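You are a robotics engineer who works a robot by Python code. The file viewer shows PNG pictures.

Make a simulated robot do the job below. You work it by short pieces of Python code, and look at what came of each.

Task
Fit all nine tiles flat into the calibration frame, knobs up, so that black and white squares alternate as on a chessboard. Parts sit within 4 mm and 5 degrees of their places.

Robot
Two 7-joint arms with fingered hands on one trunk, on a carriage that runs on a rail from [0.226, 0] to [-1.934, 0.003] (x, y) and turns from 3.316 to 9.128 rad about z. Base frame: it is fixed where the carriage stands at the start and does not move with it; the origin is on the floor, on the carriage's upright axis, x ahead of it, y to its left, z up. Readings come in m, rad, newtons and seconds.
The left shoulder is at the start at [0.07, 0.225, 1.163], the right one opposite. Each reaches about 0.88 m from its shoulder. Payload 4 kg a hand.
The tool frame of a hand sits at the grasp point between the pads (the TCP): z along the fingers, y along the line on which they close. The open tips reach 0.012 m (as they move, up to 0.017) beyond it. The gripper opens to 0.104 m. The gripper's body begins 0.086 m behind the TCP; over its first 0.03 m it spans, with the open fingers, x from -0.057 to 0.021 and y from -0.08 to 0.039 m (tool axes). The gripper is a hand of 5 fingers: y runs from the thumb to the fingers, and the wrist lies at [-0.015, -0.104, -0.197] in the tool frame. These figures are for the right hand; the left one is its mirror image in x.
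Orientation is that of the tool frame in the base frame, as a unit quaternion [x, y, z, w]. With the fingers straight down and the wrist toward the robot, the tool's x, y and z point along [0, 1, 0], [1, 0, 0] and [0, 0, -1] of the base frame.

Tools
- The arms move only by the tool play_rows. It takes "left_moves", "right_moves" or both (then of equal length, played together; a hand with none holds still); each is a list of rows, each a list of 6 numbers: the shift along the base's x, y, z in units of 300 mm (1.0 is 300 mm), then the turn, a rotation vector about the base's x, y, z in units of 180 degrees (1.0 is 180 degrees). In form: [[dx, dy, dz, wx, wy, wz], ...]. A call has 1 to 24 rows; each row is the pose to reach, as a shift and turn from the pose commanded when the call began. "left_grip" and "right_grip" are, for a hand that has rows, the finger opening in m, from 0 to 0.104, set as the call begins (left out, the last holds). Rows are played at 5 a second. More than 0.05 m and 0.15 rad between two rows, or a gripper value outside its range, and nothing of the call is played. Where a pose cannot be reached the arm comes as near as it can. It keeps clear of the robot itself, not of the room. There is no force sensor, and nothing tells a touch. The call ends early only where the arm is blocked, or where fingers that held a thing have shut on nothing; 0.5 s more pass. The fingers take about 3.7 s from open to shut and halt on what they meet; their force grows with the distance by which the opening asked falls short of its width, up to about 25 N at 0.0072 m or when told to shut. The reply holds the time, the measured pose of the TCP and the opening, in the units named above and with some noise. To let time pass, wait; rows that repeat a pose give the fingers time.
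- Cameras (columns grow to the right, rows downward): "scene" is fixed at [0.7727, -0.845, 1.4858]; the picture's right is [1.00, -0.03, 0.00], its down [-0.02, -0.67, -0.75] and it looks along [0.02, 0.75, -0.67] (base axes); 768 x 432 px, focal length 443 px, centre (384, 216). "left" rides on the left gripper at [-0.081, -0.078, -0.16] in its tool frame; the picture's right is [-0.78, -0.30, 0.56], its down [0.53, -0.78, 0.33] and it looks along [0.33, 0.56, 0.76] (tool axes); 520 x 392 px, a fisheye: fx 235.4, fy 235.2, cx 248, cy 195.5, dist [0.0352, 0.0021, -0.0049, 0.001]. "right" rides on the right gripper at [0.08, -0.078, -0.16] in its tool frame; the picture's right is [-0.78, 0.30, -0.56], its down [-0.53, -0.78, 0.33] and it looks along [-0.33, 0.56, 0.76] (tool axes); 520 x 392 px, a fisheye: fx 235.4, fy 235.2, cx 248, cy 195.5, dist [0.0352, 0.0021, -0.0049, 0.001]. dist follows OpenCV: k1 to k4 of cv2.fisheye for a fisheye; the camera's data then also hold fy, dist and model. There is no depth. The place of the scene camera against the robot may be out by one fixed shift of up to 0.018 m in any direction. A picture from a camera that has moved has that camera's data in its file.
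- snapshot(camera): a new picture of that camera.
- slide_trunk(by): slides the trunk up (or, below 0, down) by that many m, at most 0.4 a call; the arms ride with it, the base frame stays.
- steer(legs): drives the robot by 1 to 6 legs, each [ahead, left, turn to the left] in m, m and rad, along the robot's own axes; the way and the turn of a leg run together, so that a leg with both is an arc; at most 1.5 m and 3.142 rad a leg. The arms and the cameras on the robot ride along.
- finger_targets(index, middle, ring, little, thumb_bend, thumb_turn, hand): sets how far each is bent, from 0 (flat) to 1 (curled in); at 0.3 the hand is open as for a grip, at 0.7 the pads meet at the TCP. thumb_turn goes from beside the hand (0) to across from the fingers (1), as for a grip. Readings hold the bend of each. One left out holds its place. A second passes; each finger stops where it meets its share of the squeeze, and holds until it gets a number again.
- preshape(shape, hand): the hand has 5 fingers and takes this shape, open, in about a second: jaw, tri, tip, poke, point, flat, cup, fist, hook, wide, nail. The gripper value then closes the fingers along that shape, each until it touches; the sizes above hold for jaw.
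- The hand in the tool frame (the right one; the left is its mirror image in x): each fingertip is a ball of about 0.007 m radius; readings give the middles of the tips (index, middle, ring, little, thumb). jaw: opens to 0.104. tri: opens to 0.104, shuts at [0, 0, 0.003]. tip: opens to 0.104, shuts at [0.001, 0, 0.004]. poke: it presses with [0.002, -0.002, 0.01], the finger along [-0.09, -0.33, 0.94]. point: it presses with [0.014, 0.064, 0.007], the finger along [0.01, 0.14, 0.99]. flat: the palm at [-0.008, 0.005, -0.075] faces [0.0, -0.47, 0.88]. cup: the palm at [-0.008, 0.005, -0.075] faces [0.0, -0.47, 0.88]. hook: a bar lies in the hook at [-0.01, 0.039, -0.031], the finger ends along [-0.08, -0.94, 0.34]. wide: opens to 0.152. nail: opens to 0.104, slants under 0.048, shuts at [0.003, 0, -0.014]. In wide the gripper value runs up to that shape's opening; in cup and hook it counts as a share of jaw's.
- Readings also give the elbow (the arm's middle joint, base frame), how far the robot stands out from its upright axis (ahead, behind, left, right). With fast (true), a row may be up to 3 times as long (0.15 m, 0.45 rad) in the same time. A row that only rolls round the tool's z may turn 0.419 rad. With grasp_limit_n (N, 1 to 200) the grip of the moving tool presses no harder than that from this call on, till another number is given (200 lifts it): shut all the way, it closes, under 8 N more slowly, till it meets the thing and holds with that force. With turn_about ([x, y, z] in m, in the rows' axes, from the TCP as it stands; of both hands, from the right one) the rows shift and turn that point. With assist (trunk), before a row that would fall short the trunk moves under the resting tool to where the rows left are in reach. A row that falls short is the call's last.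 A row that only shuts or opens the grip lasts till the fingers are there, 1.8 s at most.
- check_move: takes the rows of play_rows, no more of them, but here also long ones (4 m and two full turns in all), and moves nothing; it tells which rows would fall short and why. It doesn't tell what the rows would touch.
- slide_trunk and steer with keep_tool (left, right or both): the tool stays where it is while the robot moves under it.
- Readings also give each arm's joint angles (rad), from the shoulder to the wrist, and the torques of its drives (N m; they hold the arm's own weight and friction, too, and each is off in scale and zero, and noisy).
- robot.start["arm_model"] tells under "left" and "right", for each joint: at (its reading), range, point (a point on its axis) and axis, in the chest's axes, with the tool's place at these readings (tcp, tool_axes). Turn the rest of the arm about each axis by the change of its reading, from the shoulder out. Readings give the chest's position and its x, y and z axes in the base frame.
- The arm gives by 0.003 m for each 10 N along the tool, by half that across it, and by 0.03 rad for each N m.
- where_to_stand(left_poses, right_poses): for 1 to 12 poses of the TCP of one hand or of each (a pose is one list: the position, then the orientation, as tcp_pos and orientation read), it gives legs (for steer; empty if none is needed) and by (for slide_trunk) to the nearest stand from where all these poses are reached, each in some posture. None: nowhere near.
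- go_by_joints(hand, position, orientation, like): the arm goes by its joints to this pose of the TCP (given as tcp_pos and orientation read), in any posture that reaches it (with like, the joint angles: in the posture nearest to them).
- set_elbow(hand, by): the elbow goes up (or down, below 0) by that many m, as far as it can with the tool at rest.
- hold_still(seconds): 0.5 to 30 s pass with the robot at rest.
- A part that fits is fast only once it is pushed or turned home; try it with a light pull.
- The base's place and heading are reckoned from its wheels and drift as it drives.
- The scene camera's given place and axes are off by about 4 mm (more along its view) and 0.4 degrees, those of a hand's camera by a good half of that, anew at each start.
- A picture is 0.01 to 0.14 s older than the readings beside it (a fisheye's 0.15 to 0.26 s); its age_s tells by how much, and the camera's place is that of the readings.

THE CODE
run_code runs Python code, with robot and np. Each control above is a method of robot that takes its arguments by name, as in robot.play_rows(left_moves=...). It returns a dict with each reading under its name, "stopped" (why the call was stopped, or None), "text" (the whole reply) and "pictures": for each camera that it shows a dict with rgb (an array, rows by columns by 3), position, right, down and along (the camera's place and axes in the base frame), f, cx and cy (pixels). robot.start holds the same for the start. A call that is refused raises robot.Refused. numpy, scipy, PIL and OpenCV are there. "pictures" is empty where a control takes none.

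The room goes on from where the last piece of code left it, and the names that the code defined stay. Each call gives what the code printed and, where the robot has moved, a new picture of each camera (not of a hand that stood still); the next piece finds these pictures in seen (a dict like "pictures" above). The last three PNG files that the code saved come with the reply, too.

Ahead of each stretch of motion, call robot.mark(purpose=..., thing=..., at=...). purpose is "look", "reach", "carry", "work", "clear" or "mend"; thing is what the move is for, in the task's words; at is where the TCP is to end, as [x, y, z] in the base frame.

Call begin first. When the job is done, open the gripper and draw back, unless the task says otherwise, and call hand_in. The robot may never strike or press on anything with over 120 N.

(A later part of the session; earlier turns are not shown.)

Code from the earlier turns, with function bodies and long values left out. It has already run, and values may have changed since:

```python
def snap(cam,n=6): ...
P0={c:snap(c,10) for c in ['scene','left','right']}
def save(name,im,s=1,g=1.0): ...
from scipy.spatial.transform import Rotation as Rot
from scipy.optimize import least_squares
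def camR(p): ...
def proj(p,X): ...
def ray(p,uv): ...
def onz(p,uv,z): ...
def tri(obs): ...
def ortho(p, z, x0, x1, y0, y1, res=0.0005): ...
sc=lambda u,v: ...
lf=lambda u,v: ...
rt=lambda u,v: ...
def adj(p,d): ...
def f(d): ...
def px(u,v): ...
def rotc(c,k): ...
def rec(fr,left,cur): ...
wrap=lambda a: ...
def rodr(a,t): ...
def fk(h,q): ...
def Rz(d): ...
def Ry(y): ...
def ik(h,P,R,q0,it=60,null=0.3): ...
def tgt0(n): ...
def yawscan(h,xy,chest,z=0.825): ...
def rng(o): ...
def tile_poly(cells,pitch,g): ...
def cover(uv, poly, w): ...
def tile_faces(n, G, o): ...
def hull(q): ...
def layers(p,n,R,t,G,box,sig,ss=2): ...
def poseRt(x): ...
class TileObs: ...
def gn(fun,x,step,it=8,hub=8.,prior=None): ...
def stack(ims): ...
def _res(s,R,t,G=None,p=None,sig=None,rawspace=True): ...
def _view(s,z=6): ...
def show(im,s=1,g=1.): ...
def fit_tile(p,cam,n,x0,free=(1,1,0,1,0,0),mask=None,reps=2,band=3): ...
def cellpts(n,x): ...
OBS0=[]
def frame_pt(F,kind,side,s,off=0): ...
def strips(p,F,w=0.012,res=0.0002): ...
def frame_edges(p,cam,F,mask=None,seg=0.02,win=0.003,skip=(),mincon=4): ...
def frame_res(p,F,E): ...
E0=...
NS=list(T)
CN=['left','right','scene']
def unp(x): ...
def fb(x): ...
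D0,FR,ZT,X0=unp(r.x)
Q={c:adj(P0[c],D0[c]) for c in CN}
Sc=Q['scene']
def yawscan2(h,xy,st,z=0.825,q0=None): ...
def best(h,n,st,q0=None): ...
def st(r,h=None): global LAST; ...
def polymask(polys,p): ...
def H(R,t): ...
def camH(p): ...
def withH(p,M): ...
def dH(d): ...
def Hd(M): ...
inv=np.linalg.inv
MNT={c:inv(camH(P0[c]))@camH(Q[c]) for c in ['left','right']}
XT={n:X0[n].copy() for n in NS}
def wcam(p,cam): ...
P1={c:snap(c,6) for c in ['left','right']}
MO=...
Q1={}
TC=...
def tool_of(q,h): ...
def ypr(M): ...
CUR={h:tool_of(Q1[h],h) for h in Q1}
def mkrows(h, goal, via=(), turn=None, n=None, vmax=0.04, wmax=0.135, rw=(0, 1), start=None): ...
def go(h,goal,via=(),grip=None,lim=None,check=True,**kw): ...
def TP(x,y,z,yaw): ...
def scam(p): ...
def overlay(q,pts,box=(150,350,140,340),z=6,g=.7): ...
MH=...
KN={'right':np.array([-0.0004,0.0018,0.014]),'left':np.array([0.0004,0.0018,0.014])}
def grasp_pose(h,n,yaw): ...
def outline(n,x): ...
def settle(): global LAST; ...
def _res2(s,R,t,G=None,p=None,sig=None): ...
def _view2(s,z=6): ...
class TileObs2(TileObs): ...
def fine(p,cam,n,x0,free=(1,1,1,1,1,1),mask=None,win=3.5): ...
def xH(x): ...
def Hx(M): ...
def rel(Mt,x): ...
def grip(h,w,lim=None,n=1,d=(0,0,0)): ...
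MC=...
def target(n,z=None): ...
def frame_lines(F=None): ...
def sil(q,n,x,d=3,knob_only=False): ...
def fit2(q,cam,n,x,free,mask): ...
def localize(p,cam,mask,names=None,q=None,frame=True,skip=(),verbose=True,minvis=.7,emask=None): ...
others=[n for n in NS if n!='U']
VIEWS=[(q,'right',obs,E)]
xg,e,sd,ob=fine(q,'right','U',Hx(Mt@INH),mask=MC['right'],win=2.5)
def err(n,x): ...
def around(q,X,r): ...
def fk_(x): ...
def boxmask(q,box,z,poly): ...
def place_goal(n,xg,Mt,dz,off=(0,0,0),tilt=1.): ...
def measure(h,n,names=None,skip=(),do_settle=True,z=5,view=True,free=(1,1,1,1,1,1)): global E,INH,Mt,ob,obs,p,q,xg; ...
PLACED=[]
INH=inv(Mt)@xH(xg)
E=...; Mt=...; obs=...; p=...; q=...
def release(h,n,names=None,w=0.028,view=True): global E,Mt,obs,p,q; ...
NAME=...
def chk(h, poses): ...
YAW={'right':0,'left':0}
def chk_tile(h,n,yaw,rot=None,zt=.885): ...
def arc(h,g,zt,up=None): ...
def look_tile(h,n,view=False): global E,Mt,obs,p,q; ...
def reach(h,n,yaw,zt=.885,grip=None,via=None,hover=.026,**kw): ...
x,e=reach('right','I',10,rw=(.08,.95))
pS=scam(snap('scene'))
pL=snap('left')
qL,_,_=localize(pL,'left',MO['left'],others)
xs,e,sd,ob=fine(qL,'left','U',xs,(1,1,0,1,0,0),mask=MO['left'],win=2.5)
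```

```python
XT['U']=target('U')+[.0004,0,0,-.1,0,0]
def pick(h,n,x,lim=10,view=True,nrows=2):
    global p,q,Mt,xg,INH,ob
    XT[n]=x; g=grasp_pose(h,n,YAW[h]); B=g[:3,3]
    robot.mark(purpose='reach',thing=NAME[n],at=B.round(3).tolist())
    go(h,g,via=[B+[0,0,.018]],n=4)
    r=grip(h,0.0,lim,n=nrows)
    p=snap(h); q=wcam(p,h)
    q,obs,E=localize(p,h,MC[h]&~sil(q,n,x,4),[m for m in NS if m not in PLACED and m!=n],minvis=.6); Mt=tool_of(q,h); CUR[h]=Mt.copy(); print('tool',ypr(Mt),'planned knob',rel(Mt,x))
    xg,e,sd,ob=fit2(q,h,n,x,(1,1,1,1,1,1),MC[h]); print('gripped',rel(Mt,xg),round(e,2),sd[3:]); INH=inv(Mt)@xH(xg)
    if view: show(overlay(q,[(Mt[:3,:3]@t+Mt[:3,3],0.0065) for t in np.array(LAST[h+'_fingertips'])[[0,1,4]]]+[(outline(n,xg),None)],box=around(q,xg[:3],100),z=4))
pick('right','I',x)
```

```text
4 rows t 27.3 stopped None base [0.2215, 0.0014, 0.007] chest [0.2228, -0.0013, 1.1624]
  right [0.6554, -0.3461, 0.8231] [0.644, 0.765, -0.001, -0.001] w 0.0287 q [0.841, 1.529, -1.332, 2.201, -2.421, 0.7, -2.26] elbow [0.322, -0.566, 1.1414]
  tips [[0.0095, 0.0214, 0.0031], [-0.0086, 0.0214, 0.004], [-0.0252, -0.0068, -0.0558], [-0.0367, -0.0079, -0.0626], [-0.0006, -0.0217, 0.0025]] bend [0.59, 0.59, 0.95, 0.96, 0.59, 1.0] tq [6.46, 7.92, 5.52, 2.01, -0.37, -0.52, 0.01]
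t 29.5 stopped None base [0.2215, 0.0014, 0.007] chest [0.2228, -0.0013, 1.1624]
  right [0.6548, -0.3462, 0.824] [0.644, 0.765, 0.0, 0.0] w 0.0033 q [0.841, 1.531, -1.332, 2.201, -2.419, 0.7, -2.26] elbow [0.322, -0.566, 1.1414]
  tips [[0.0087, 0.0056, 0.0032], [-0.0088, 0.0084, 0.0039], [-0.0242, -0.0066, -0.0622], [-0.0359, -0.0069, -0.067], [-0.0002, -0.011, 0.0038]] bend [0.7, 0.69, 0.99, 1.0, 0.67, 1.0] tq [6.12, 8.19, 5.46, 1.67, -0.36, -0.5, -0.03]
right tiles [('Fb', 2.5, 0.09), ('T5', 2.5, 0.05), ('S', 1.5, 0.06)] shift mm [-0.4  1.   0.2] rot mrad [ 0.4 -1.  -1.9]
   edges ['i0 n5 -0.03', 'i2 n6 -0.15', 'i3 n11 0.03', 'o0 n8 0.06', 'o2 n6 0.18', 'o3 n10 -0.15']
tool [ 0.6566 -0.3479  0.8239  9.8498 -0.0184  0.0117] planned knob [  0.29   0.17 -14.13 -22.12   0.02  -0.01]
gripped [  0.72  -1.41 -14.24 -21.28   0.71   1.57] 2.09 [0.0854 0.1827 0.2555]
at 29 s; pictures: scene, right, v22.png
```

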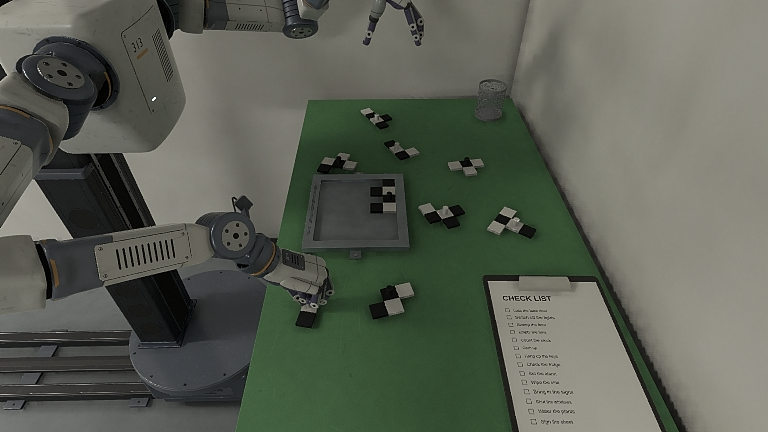

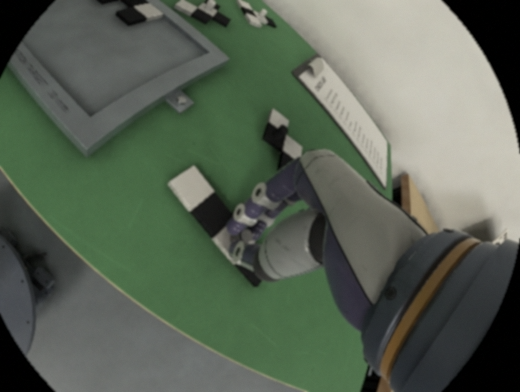

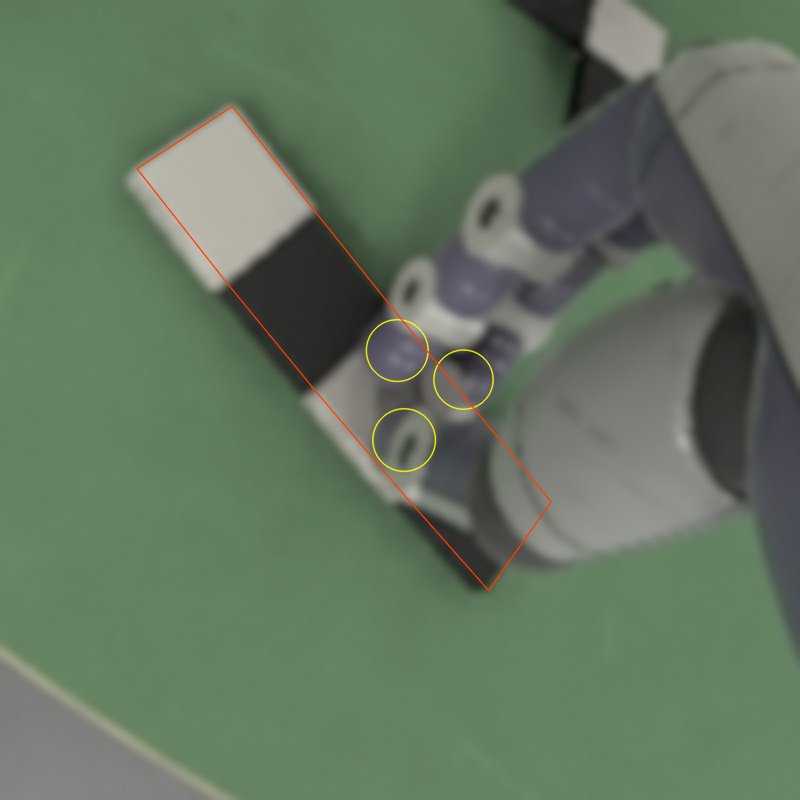

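```python
def carry(h,n,dz=13,off=(0,0),rot=None,zt=.885,via=None,rw=(.15,.95),flat=True,**kw):
    global INH
    if flat: INH=inv(Mt)@xH(xg*[1,1,1,1,0,0])
    t=target(n,FR[2]+dz*1e-3); t[:2]+=np.array(off)*1e-3; g=xH(t)@inv(INH)
    rot=wrap(t[3]-xg[3]) if rot is None else rot
    robot.mark(purpose='carry',thing=NAME[n],at=(g[:3,3]-[0,0,dz*1e-3]).round(3).tolist())
    go(h,g,via=arc(h,g,zt) if via is None else via,turn=rot,rw=rw,**kw); YAW[h]+=rot
carry('right','I',14,(0,1))
measure('right','I'); VIEWS.append((q,'right',obs,E))
pS=scam(snap('scene')); show(overlay(pS,frame_lines()+[(outline('I',xg),None)],box=around(pS,xg[:3],45),z=10))
```

```text
14 rows t 32.8 stopped None base [0.2215, 0.0014, 0.007] chest [0.2228, -0.0001, 1.1623]
  right [0.7223, -0.169, 0.8427] [0.983, 0.184, 0.0, 0.0] w 0.0016 q [1.316, 0.548, -1.641, 1.876, -2.211, 1.981, -0.637] elbow [0.5851, -0.3835, 1.0853]
  tips [[0.0087, 0.0036, 0.0039], [-0.0088, 0.0084, 0.0039], [-0.025, -0.0053, -0.0656], [-0.0373, -0.0059, -0.0693], [-0.0005, -0.0119, 0.0031]] bend [0.7, 0.69, 1.0, 1.0, 0.68, 1.0] tq [14.85, 0.77, 5.78, 1.6, -0.51, 0.54, -0.03]
right tiles [('Fb', 2.3, 0.16), ('S', 2.0, 0.23)] shift mm [-0.3  0.1  1.4] rot mrad [ 1.1 -1.5 -1.5]
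   edges ['i0 n9 0.05', 'i2 n7 0.20', 'i3 n1 -0.11', 'o0 n11 -0.02', 'o2 n8 -0.08', 'o3 n5 -0.23']
tool [  0.7238  -0.1709   0.8436 -68.7724   0.0445  -0.048 ]
in hand [  0.39  -1.26 -14.21 -22.34  -1.22   0.51] 1.26 ERR [ 0.09  1.14 13.94 -0.83  0.08  1.27]
at 33 s; pictures: scene, right, v23.png, v24.png
```

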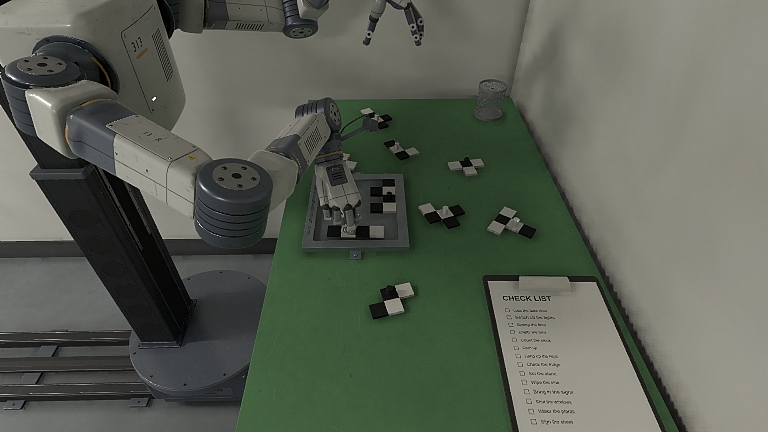

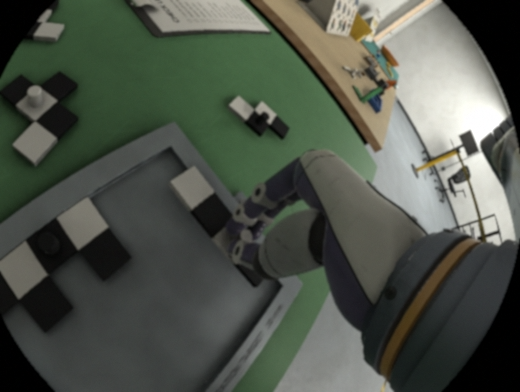

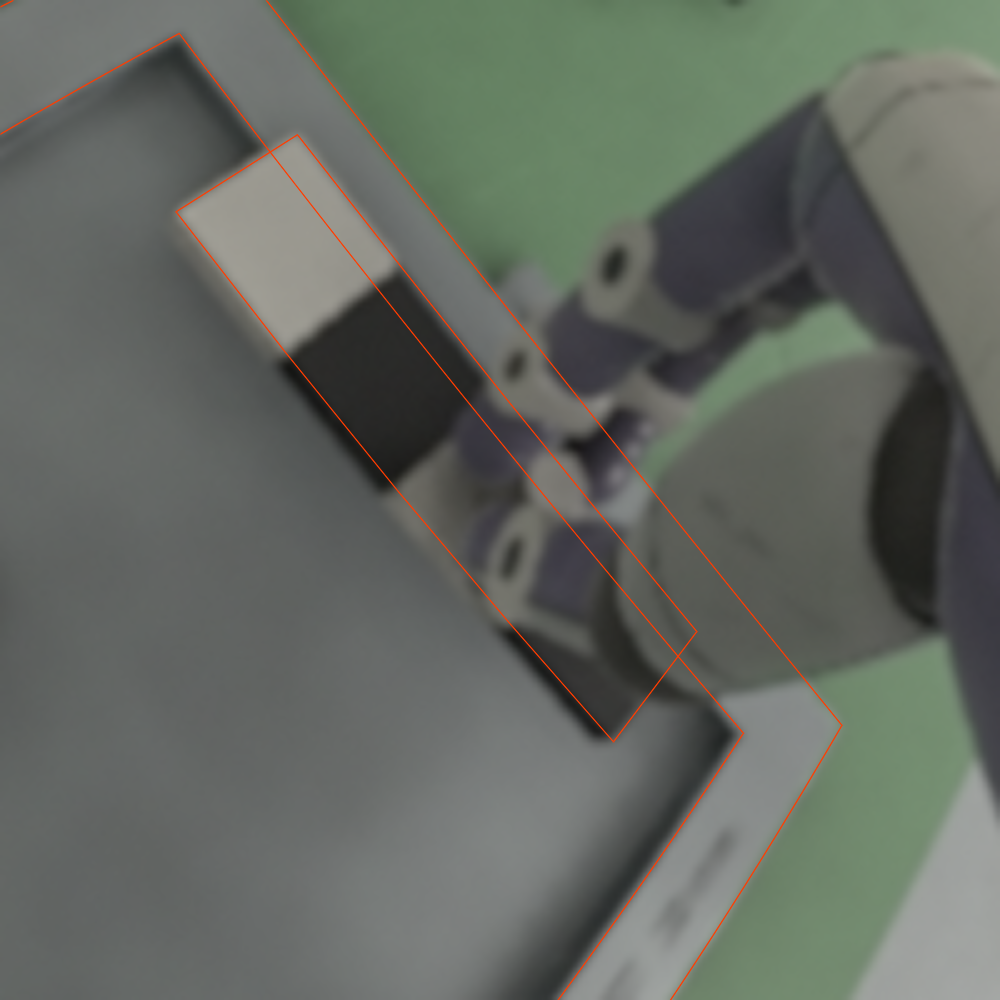

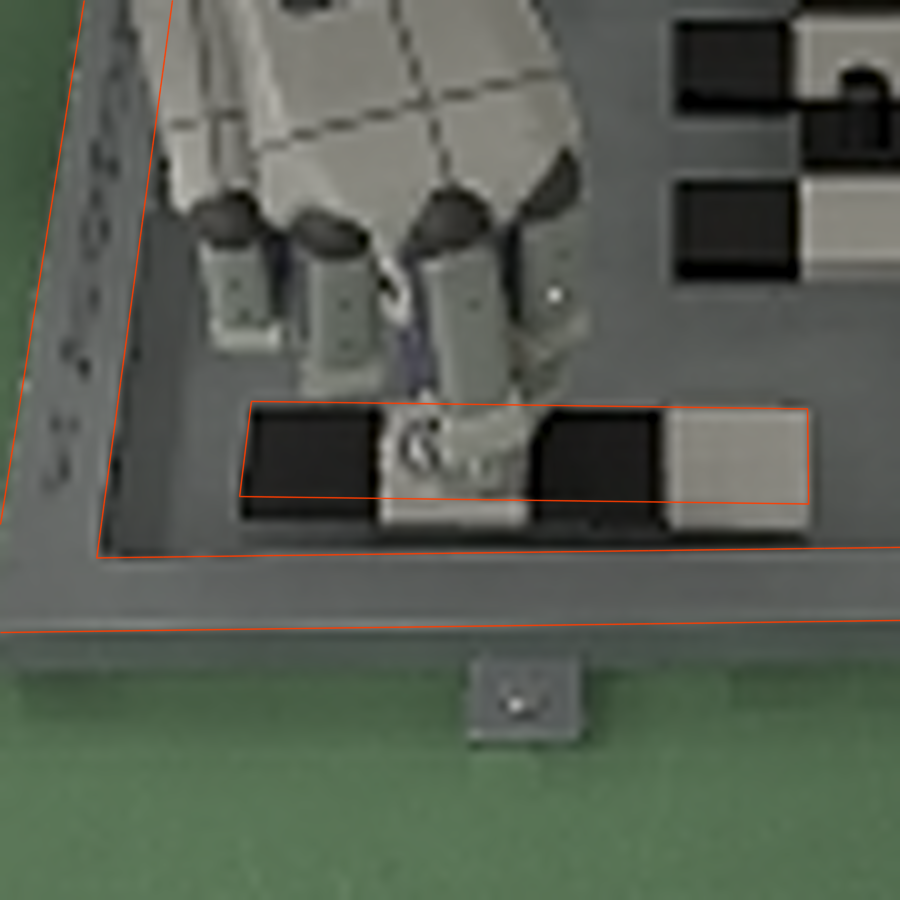

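```python
def play_poses(h,Ms,**a):
    A=CUR[h]; rows=[[float(v) for v in np.r_[(M[:3,3]-A[:3,3])/.3,Rot.from_matrix(M[:3,:3]@A[:3,:3].T).as_rotvec()/np.pi]] for M in Ms]
    r=robot.play_rows(**{h+'_moves':rows},**a); CUR[h]=Ms[-1].copy(); st(r,h)
    if r['stopped']: print(r['text']); raise RuntimeError(r['stopped'])
def lower(h,n,steps,tilt=1.):
    play_poses(h,[place_goal(n,xg,Mt,s[0],s[1:],tilt) for s in steps])
lower('right','I',[(10,0,1,0),(6,0,1,0),(2.5,0,.6,0),(0.3,0,-.4,0)])
measure('right','I')
pS=scam(snap('scene')); show(overlay(pS,frame_lines()+[(outline('I',xg),None)],box=around(pS,xg[:3],45),z=10))
```

```text
t 34.5 stopped None base [0.2215, 0.0014, 0.007] chest [0.2227, -0.0002, 1.1625]
  right [0.7211, -0.1711, 0.8291] [0.981, 0.194, 0.01, 0.001] w 0.0016 q [1.395, 0.539, -1.782, 1.881, -2.176, 1.881, -0.574] elbow [0.5892, -0.3795, 1.1045]
  tips [[0.0087, 0.0036, 0.0039], [-0.0088, 0.0084, 0.0039], [-0.025, -0.0053, -0.0656], [-0.0373, -0.0059, -0.0693], [-0.0005, -0.0119, 0.0031]] bend [0.7, 0.69, 1.0, 1.0, 0.68, 1.0] tq [15.03, -0.46, 5.54, 0.66, -0.57, 0.58, -0.01]
right tiles [('Fb', 2.1, 0.1), ('S', 1.9, 0.25)] shift mm [0.5 1.2 0.8] rot mrad [ 0.5 -1.4 -0.6]
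   edges ['i0 n9 -0.09', 'i2 n7 0.18', 'i3 n1 -0.14', 'o0 n11 0.00', 'o2 n7 -0.07', 'o3 n5 -0.29']
tool [  0.7232  -0.1717   0.8301 -67.7359   0.0177  -1.0559]
in hand [  0.38  -1.09 -14.2  -22.77  -1.85   0.45] 1.93 ERR [-0.15  0.4   0.47 -0.22 -0.27  0.83]
at 35 s; pictures: scene, right, v25.png, v26.png
```

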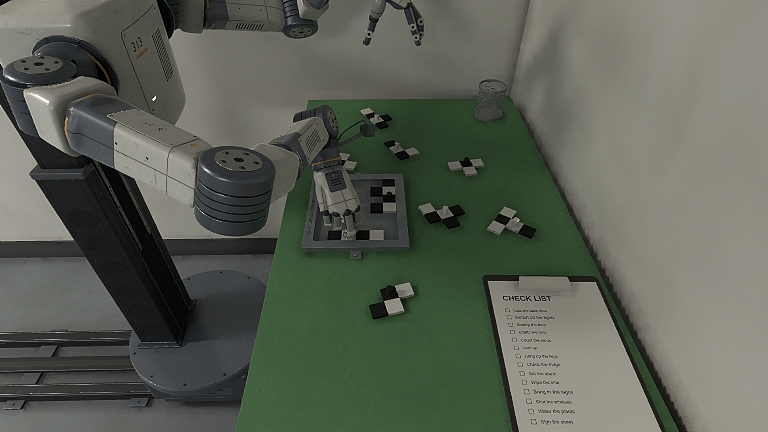

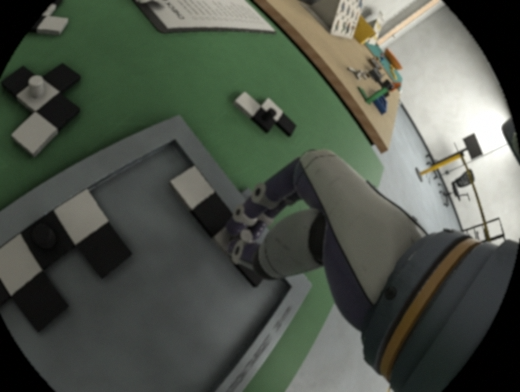

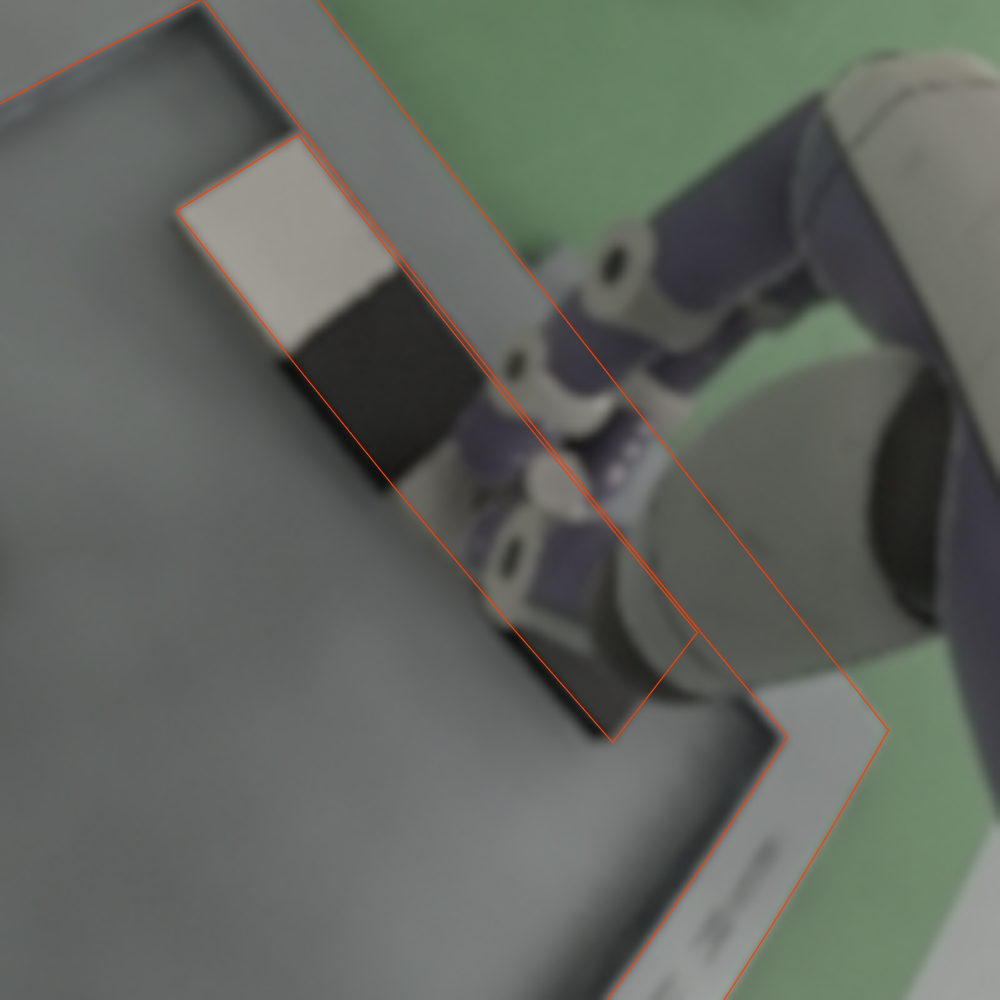

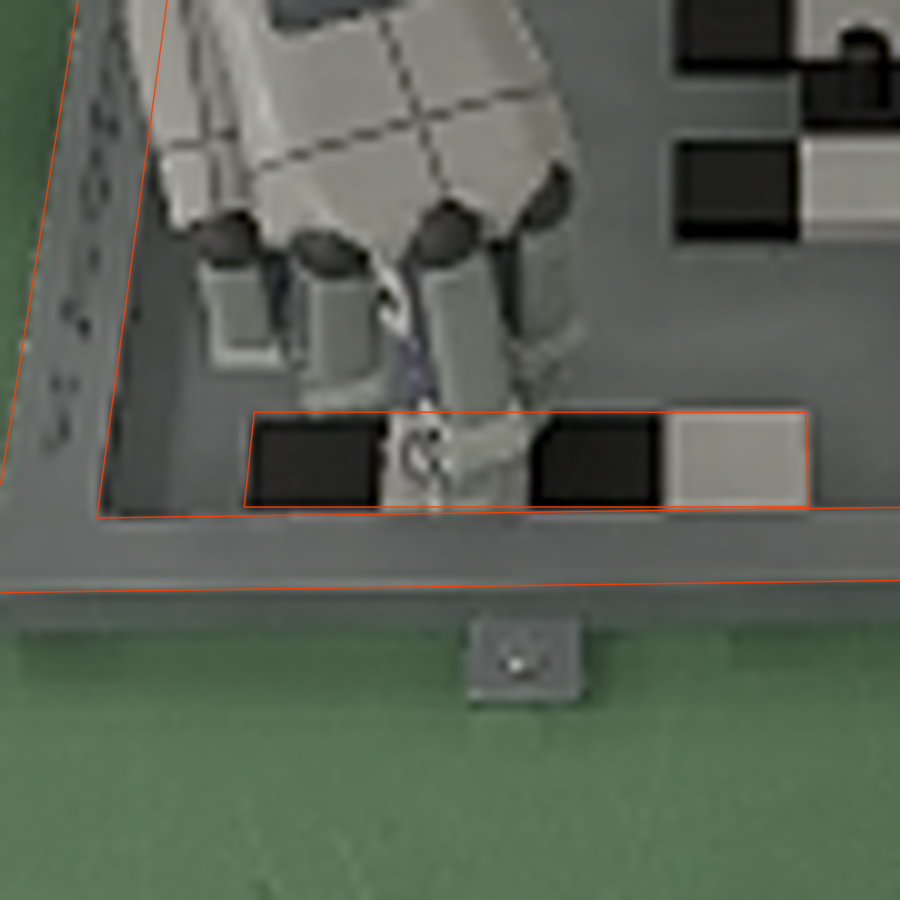

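```python
lower('right','I',[(0.0,0,-.6,0)],tilt=0)
release('right','I')
```

```text
t 35.6 stopped None base [0.2215, 0.0014, 0.007] chest [0.2227, 0.0001, 1.1627]
  right [0.7212, -0.1725, 0.8296] [0.981, 0.194, 0.01, 0.001] w 0.0017 q [1.417, 0.538, -1.812, 1.883, -2.159, 1.861, -0.562] elbow [0.5913, -0.3806, 1.1131]
  tips [[0.0087, 0.0036, 0.0039], [-0.0088, 0.0084, 0.0039], [-0.025, -0.0053, -0.0656], [-0.0373, -0.0059, -0.0693], [0.0002, -0.0119, 0.0034]] bend [0.7, 0.69, 1.0, 1.0, 0.68, 1.0] tq [14.33, 1.22, 4.66, 0.24, -0.52, 0.83, -0.07]
t 37.1 stopped None base [0.2215, 0.0014, 0.007] chest [0.2227, -0.0002, 1.1627]
  right [0.7205, -0.1727, 0.8288] [0.981, 0.194, 0.01, 0.001] w 0.0273 q [1.415, 0.539, -1.813, 1.883, -2.161, 1.861, -0.564] elbow [0.5909, -0.3799, 1.1124]
  tips [[0.0087, 0.0208, 0.004], [-0.009, 0.0216, 0.0041], [-0.0251, -0.0073, -0.0559], [-0.0369, -0.008, -0.0644], [0.0006, -0.0218, 0.0029]] bend [0.59, 0.59, 0.95, 0.98, 0.6, 1.0] tq [15.14, -0.63, 5.56, 0.9, -0.44, 0.62, -0.02]
right tiles [('Fb', 2.4, 0.22), ('S', 2.1, 0.19)] shift mm [-1.   0.4  1.4] rot mrad [ 2.4 -0.8 -1.2]
   edges ['i0 n10 0.10', 'i2 n6 0.40', 'i3 n1 -0.05', 'o0 n10 -0.00', 'o2 n7 -0.13', 'o3 n5 -0.19']
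released [-0.55  0.46  2.09 -0.6  -0.47  1.47] 1.4728731568232551
at 37 s; pictures: scene, right, v27.png
```

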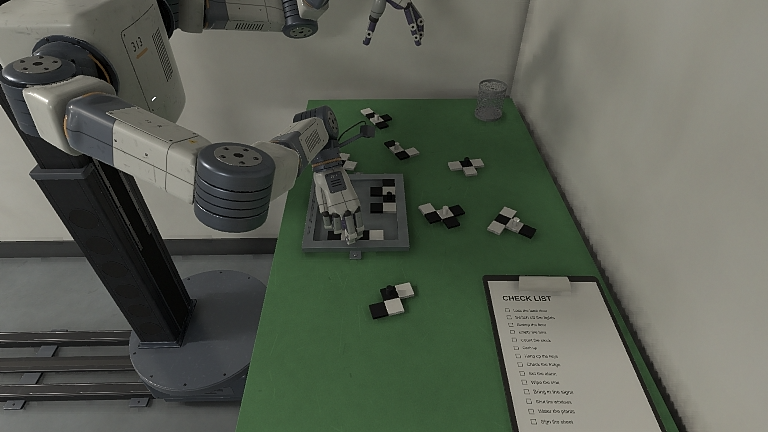

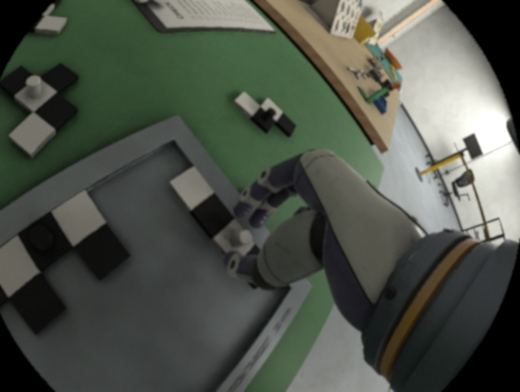

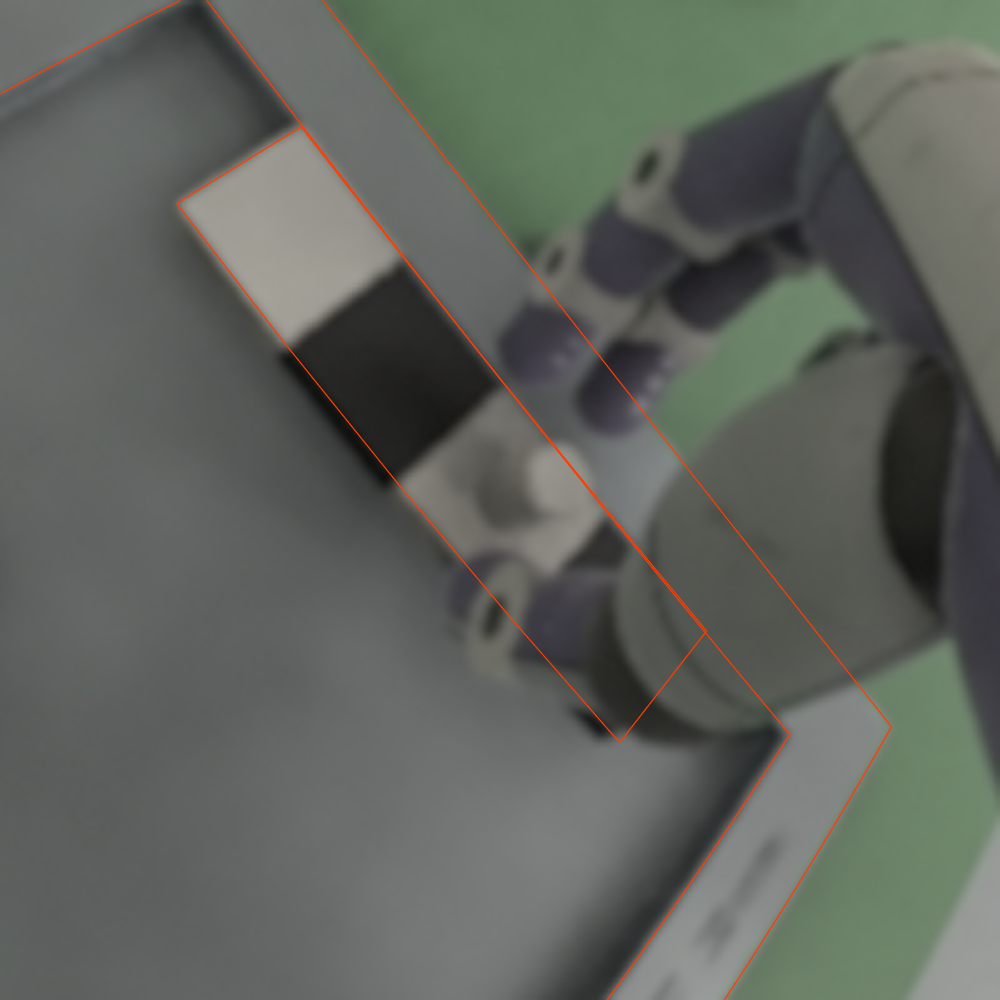

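```python
for y in (-130,-115,-100,-85): print('S',y,chk_tile('right','S',y)[:200])
ys=[y for y in (-115,-100,-85,-70) if chk_tile('right','S',y).startswith('every')]
x,e=reach('right','S',ys[0],rw=(.08,.95))
pS=scam(snap('scene')); xs,e,sd,ob=fit_tile(pS,'scene','I',target('I')); print('I by scene',err('I',xs),e)
```

```text
S -130 every row is in reach
S -115 every row is in reach
S -100 every row is in reach
S -85 every row is in reach
9 rows t 39.5 stopped None base [0.2215, 0.0014, 0.007] chest [0.2218, -0.0004, 1.1602]
  right [0.8016, -0.3219, 0.8482] [0.976, -0.218, 0.001, -0.001] w 0.0273 q [1.592, 0.583, -1.974, 1.29, -1.709, 1.789, -0.424] elbow [0.5879, -0.3951, 1.1606]
  tips [[0.0087, 0.0208, 0.004], [-0.009, 0.0216, 0.0041], [-0.0244, -0.007, -0.0553], [-0.0363, -0.0076, -0.0626], [0.0006, -0.0218, 0.0029]] bend [0.59, 0.59, 0.95, 0.96, 0.6, 1.0] tq [18.18, -0.05, 4.88, -0.53, -0.4, 0.64, 0.04]
right tiles [('S', 1.9, 0.11)] shift mm [-0.6  1.2  1.1] rot mrad [-2.9  1.3  1.4]
   edges ['i2 n3 0.10', 'i3 n4 -0.17', 'o2 n5 -0.11', 'o3 n10 0.07']
tool [   0.803    -0.3227    0.849  -115.0825   -0.0162    0.0656]
S moved by [-0.03 -0.04  0.    0.26] 1.87
I by scene [-1.18  0.02  0.    0.34  0.    0.  ] 26.916958413983426
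at 40 s; pictures: scene, right
```

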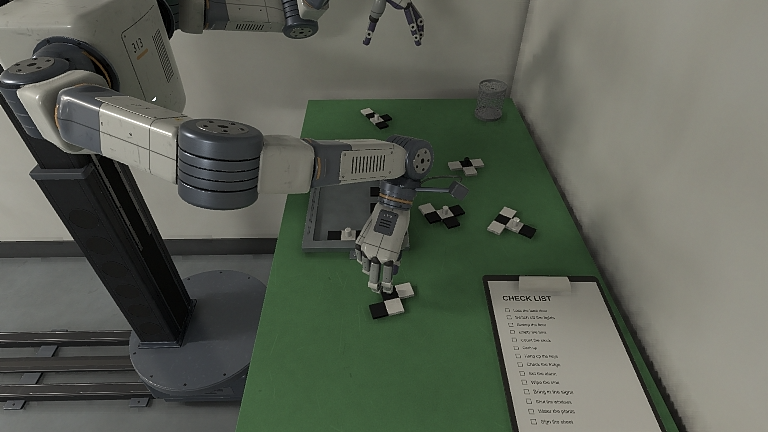

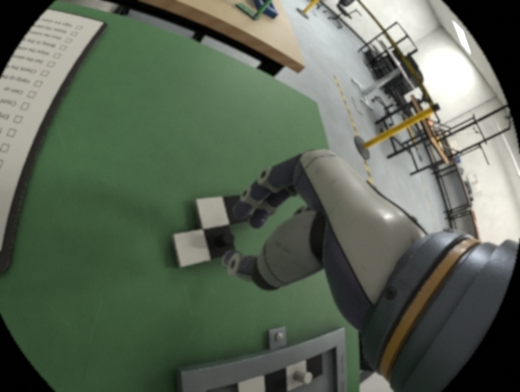

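```python
def circ(h):
    a,b,c=np.array(LAST[h+'_fingertips'])[[0,1,4],:2]*1e3; A=2*np.array([b-a,c-a]); o=np.linalg.solve(A,[b@b-a@a,c@c-a@a]); return o.round(2),np.linalg.norm(o-a).round(2)
def pick(h,n,x,lim=14,w=0.003,view=True,nrows=1):
    global p,q,Mt,xg,INH,ob
    XT[n]=x; g=grasp_pose(h,n,YAW[h]); B=g[:3,3]
    robot.mark(purpose='reach',thing=NAME[n],at=B.round(3).tolist())
    go(h,g,via=[B+[0,0,.018]],n=4)
    r=grip(h,w,lim,n=nrows); print('tips circle',circ(h))
    p=snap(h); q=wcam(p,h)
    q,obs,E=localize(p,h,MC[h]&~sil(q,n,x,4),[m for m in NS if m not in PLACED and m!=n],q=withH(p,g@TC[h]@MNT[h]),minvis=.6); Mt=tool_of(q,h); CUR[h]=Mt.copy(); print('tool',ypr(Mt),'planned knob',rel(Mt,x))
    xg,e,sd,ob=fit2(q,h,n,x,(1,1,1,1,1,1),MC[h]); print('gripped',rel(Mt,xg),round(e,2),sd[3:]); INH=inv(Mt)@xH(xg)
    if view: show(overlay(q,[(Mt[:3,:3]@t+Mt[:3,3],0.0065) for t in np.array(LAST[h+'_fingertips'])[[0,1,4]]]+[(outline(n,xg),None)],box=around(q,xg[:3],100),z=4))
pick('right','S',x)
```

```text
4 rows t 41.1 stopped None base [0.2215, 0.0014, 0.007] chest [0.2218, -0.0004, 1.1602]
  right [0.8042, -0.3216, 0.8242] [0.976, -0.217, 0.0, -0.001] w 0.0273 q [1.546, 0.56, -1.981, 1.244, -1.724, 1.749, -0.429] elbow [0.5918, -0.3886, 1.1459]
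  tips [[0.0087, 0.0208, 0.004], [-0.009, 0.0216, 0.0041], [-0.0244, -0.007, -0.0553], [-0.0363, -0.0076, -0.0626], [0.0006, -0.0218, 0.0029]] bend [0.59, 0.59, 0.95, 0.96, 0.6, 1.0] tq [17.61, 0.32, 4.61, -0.8, -0.44, 0.57, -0.02]
t 42.7 stopped None base [0.2215, 0.0014, 0.007] chest [0.2218, -0.0005, 1.1602]
  right [0.8045, -0.3229, 0.8243] [0.976, -0.218, 0.0, -0.001] w 0.0087 q [1.546, 0.562, -1.981, 1.244, -1.724, 1.749, -0.431] elbow [0.5918, -0.3886, 1.1459]
  tips [[0.0082, 0.0096, 0.0033], [-0.0087, 0.0111, 0.0033], [-0.0253, -0.0075, -0.0599], [-0.0359, -0.0069, -0.0654], [-0.0002, -0.0089, 0.002]] bend [0.69, 0.68, 0.98, 1.0, 0.67, 1.0] tq [18.1, -0.74, 4.67, -0.98, -0.33, 0.69, -0.02]
tips circle (array([-0.94,  2.59]), np.float64(11.52))
right tiles [] shift mm [-1.8  1.2 -1.7] rot mrad [-0.5  2.1 -2.2]
   edges ['i2 n2 -0.01', 'i3 n4 -0.05', 'o3 n8 0.05']
tool [   0.8022   -0.3224    0.8225 -115.1259   -0.0309    0.1209] planned knob [  1.87   3.1  -12.76 129.82   0.1    0.08]
gripped [  1.9   -0.38 -13.63 128.89  -0.07   1.26] 1.92 [0.0672 0.1808 0.2265]
at 43 s; pictures: scene, right, v28.png
```

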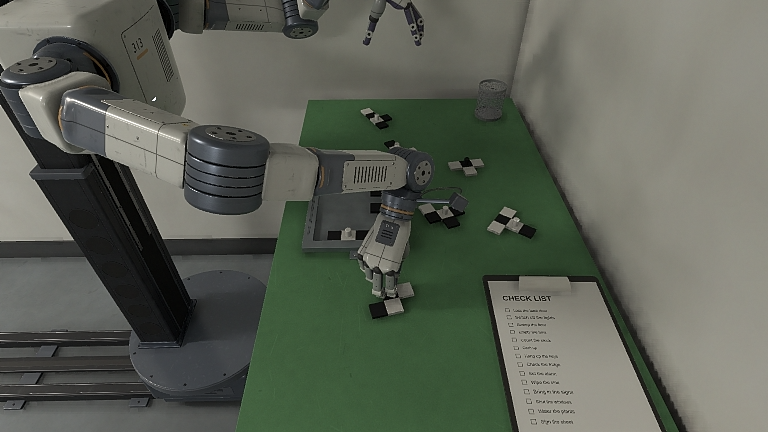

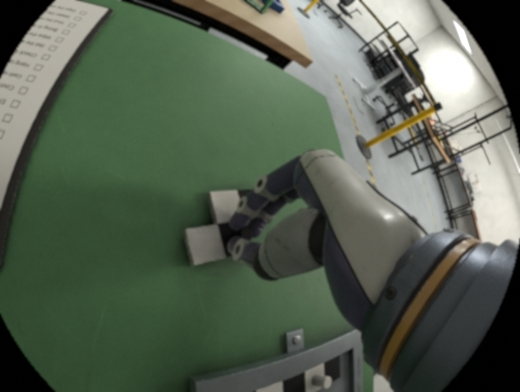

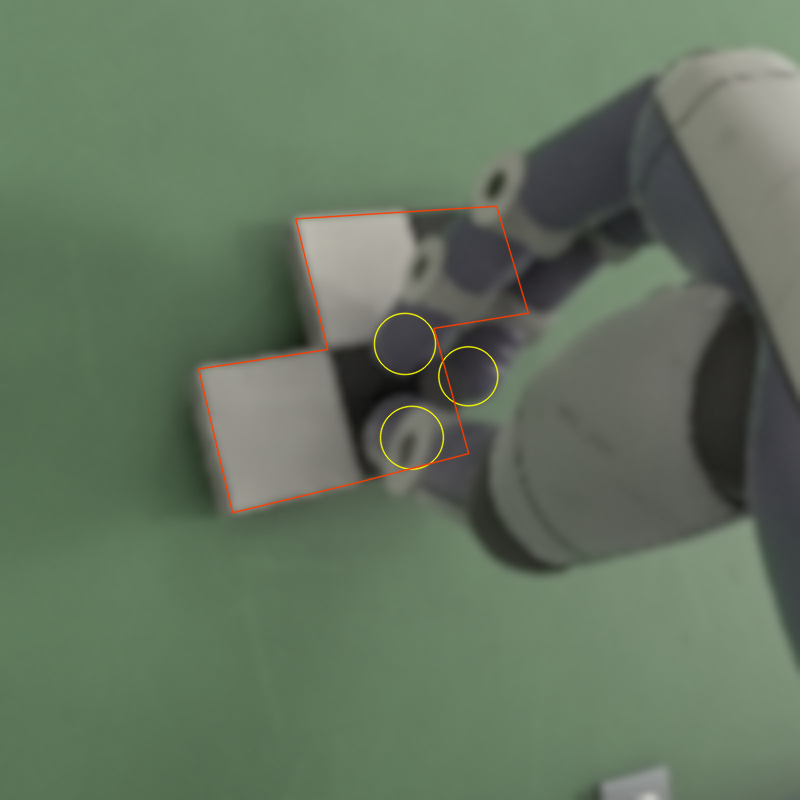

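```python
carry('right','S',12,(-1,0),zt=.89)
print(circ('right'))
measure('right','S'); VIEWS.append((q,'right',obs,E))
pS=scam(snap('scene')); show(overlay(pS,frame_lines()+[(outline('S',xg),None)],box=around(pS,xg[:3],45),z=10))
```

```text
14 rows t 45.9 stopped None base [0.2216, 0.0014, 0.007] chest [0.2223, 0.0002, 1.1617]
  right [0.6631, -0.022, 0.841] [0.902, 0.433, 0.002, -0.001] w 0.0071 q [1.648, 0.136, -2.035, 1.976, -2.044, 1.669, -0.545] elbow [0.6323, -0.2491, 1.1791]
  tips [[0.0073, 0.0076, 0.003], [-0.0081, 0.0117, 0.0039], [-0.0246, -0.004, -0.0665], [-0.0369, -0.0058, -0.0703], [0.0006, -0.0081, 0.0024]] bend [0.7, 0.67, 1.0, 1.0, 0.68, 1.0] tq [14.42, 0.4, 5.02, 0.45, -0.5, 0.56, 0.06]
(array([-2.32,  2.43]), np.float64(10.93))
right tiles [('L', 2.6, 0.19), ('Fa', 1.7, 0.44), ('Fb', 3.1, 0.22), ('T5', 2.6, 0.32)] shift mm [ 1.4 -0.9  0.7] rot mrad [ 1.2 -1.2  1.6]
   edges ['i0 n8 -0.13', 'i1 n9 0.10', 'i3 n1 -0.10', 'o0 n16 0.15', 'o1 n10 -0.31', 'o2 n5 -0.18', 'o3 n4 -0.09']
tool [  0.6649  -0.0247   0.8419 -38.6783   0.3542  -0.1854]
in hand [  1.1    0.1  -12.42 127.1    1.64   4.3 ] 1.73 ERR [ 2.34 -2.69 14.02 -1.28  4.32  2.14]
at 46 s; pictures: scene, right, v29.png, v30.png
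```

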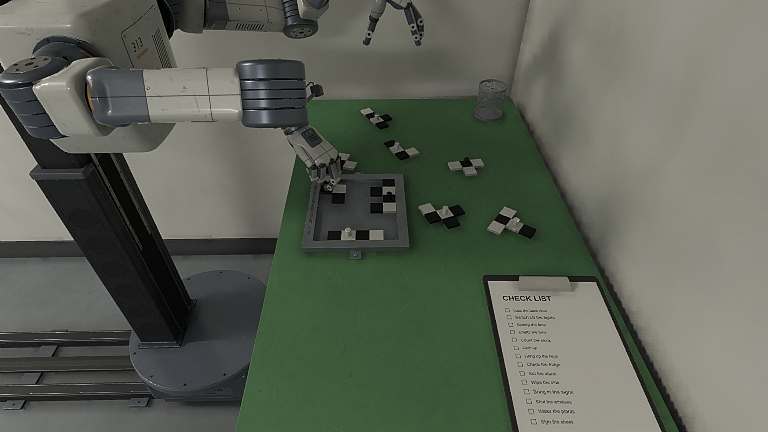

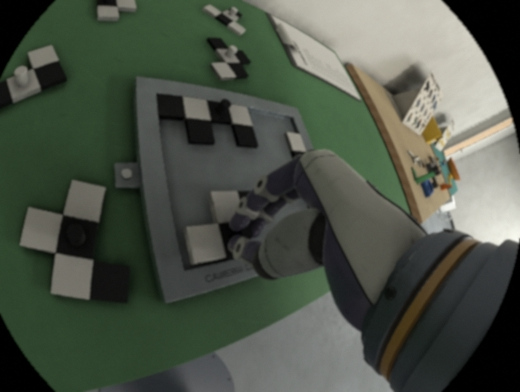

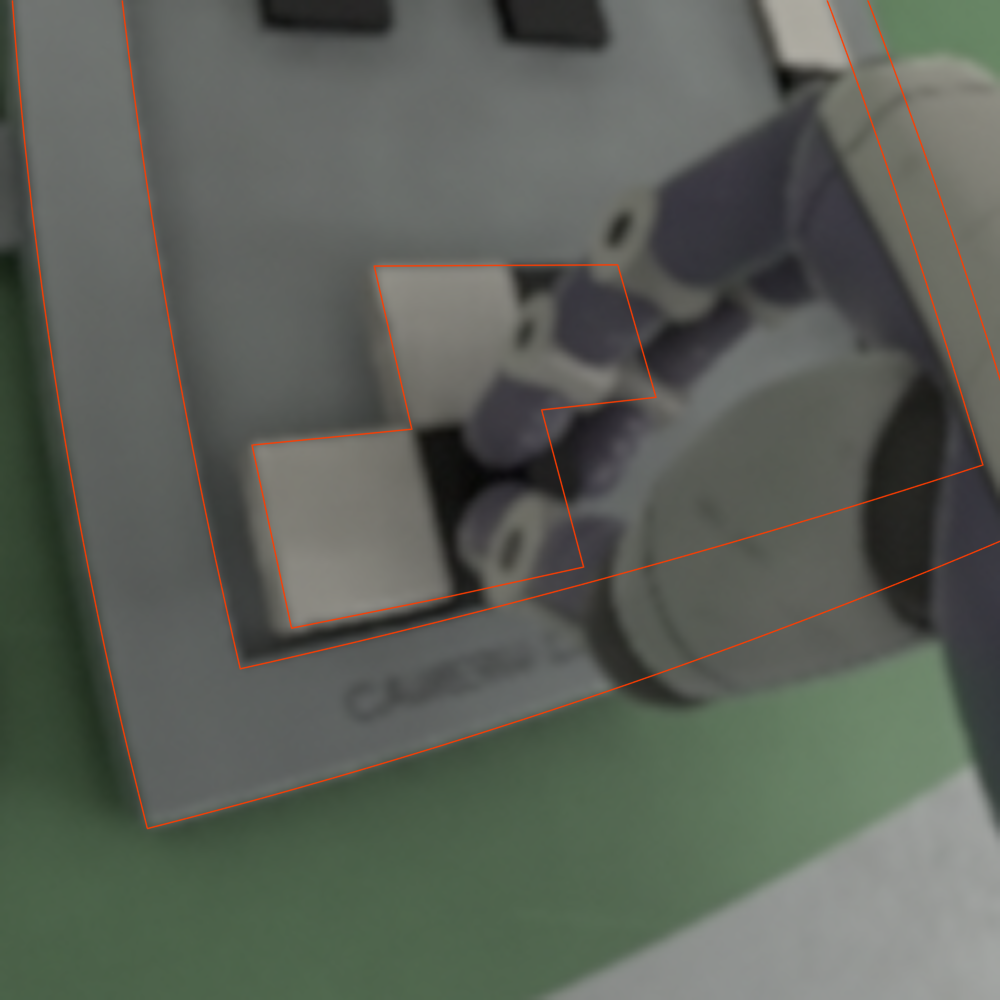

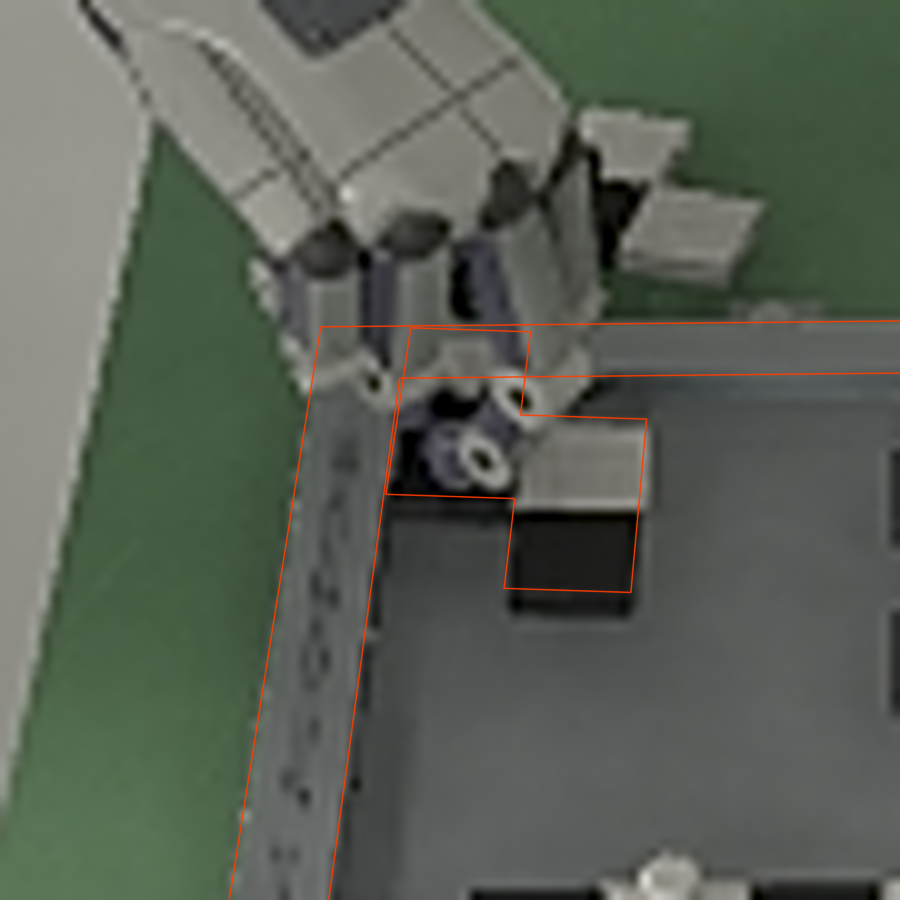

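```python
def rebundle(views,intr=False):
    global FR,ZT,Sc
    V=[(Q[c],c,[(n,uv,0,None,np.ones(len(uv),bool)) for cc,n,uv in OBS0 if cc==c],E0[c]) for c in CN]+views
    nv=len(V)
    def un(x):
        F=x[:7]; z=x[7]; X={n:np.r_[x[8+3*i:10+3*i],z,x[10+3*i],0,0] for i,n in enumerate(NS)}; I={'left':x[35:38],'right':x[38:41],'scene':x[41:44]}; qs=[]
        for k,v in enumerate(V):
            qq=withH(v[0],camH(v[0])@dH(x[44+6*k:50+6*k])); b=P0[v[1]]; a=I[v[1]]
            qq['f']=b['f']*(1+a[0]); qq['cx']=b['cx']+a[1]; qq['cy']=b['cy']+a[2]
            if 'fy' in qq: qq['fy']=b['fy']*(1+a[0])
            qs.append(qq)
        return F,z,X,I,qs
    x0=np.r_[FR,ZT,np.ravel([X0[n][[0,1,3]] for n in NS]),np.zeros(9+6*nv)]
    def f(x):
        F,z,X,I,qs=un(x); r=[]
        for qq,v in zip(qs,V):
            for n,uv,e,_,vis in v[2]: r.append((proj(qq,cellpts(n,X[n])[vis])-uv).ravel()/.15)
            r.append(frame_res(qq,F,v[3])/(.4 if v[1]=='scene' else .25))
        r.append((x[44:].reshape(-1,6)/np.r_[[.003]*3,[.006]*3]).ravel()); r.append((x[35:44].reshape(3,3)/[.004,1,1]).ravel()*(1 if intr else 1000))
        return np.concatenate(r)
    r=least_squares(f,x0,x_scale='jac',loss='soft_l1',max_nfev=25); F,z,X,I,qs=un(r.x)
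    print('cost',r.cost,'dF',(F-FR)*[1e3,1e3,1e3,1,1e3,1e3,1e3],F[4:]*1e3,'dz',(z-ZT)*1e3,I)
    print({n:((X[n]-X0[n])[[0,1,3]]*[1e3,1e3,1]).round(2).tolist() for n in NS})
    for qq,v in zip(qs,V): print('  ',v[1],[(n,float(np.abs(proj(qq,cellpts(n,X[n])[vis])-uv).max().round(2))) for n,uv,e,_,vis in v[2]],np.sqrt(np.mean(frame_res(qq,F,v[3])**2)).round(2))
    return F,z,X,I,qs
qL,o_,E_=localize(P1['left'],'left',MO['left'],others,q=Q1['left'],verbose=False); VIEWS.append((qL,'left',o_,E_))
ra=rebundle(VIEWS); rb=rebundle(VIEWS,True)
```

```text
cost 91.30689537311983 dF [-0.2459 -0.2106  0.132   0.0157 -0.0255 -0.0384 -0.0979] [ 90.6543 105.3579  21.2847] dz 0.1045115833626653 {'left': array([0., 0., 0.]), 'right': array([-0.,  0., -0.]), 'scene': array([ 0., -0.,  0.])}
{'Y': [-0.5, -0.19, 0.01], 'L': [-0.39, -0.34, -0.22], 'T4': [-0.56, -0.55, -0.11], 'Fa': [-0.36, -0.14, -0.25], 'Fb': [-0.49, -0.39, 0.14], 'T5': [-0.59, -0.42, -0.08], 'S': [-0.16, -0.29, 0.19], 'I': [-0.07, -0.17, 0.07], 'U': [-0.04, -0.22, 0.02]}
   left [('Fa', 0.18), ('Fb', 0.12), ('L', 0.06), ('T4', 0.1), ('T5', 0.09), ('S', 0.11)] 0.12
   right [('I', 0.06), ('S', 0.2), ('U', 0.12), ('Fb', 0.11), ('T5', 0.06), ('L', 0.12)] 0.12
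   scene [('Y', 0.06), ('L', 0.12), ('T4', 0.09), ('Fa', 0.1), ('Fb', 0.1), ('T5', 0.09), ('S', 0.16), ('I', 0.03), ('U', 0.12)] 0.2
   right [('L', 0.11), ('T4', 0.08), ('T5', 0.09)] 0.2
   right [('Fb', 0.11), ('T5', 0.08), ('S', 0.1), ('I', 0.11)] 0.13
   right [('Fb', 0.06), ('S', 0.1)] 0.22
   right [('S', 0.09)] 0.14
   right [('L', 0.11), ('Fa', 0.08), ('Fb', 0.11), ('T5', 0.27)] 0.2
   left [('L', 0.12), ('T4', 0.14), ('Fa', 0.05), ('Fb', 0.09), ('T5', 0.03)] 0.15
cost 89.48303007812606 dF [-0.3735 -0.1451  0.2608 -0.001  -0.0526 -0.0188 -0.0972] [ 90.6272 105.3775  21.2854] dz 0.22545475997159947 {'left': array([0.0004, 0.0017, 0.4124]), 'right': array([-0.0015,  0.0398, -0.4512]), 'scene': array([ 0.0005, -0.0055,  0.1085])}
{'Y': [-0.51, -0.11, -0.02], 'L': [-0.5, -0.27, -0.23], 'T4': [-0.71, -0.55, -0.12], 'Fa': [-0.4, -0.03, -0.27], 'Fb': [-0.67, -0.38, 0.15], 'T5': [-0.8, -0.49, -0.1], 'S': [-0.37, -0.28, 0.19], 'I': [-0.23, -0.08, 0.04], 'U': [-0.27, -0.18, -0.0]}
   left [('Fa', 0.15), ('Fb', 0.13), ('L', 0.09), ('T4', 0.08), ('T5', 0.08), ('S', 0.11)] 0.12
   right [('I', 0.05), ('S', 0.2), ('U', 0.14), ('Fb', 0.1), ('T5', 0.04), ('L', 0.12)] 0.11
   scene [('Y', 0.06), ('L', 0.11), ('T4', 0.09), ('Fa', 0.1), ('Fb', 0.1), ('T5', 0.09), ('S', 0.15), ('I', 0.03), ('U', 0.13)] 0.2
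   right [('L', 0.1), ('T4', 0.07), ('T5', 0.1)] 0.19
   right [('Fb', 0.11), ('T5', 0.07), ('S', 0.1), ('I', 0.12)] 0.12
   right [('Fb', 0.05), ('S', 0.09)] 0.21
   right [('S', 0.09)] 0.15
   right [('L', 0.09), ('Fa', 0.05), ('Fb', 0.1), ('T5', 0.27)] 0.19
   left [('L', 0.09), ('T4', 0.12), ('Fa', 0.02), ('Fb', 0.09), ('T5', 0.03)] 0.15
at 46 s; pictures: none, as the robot has not moved
```

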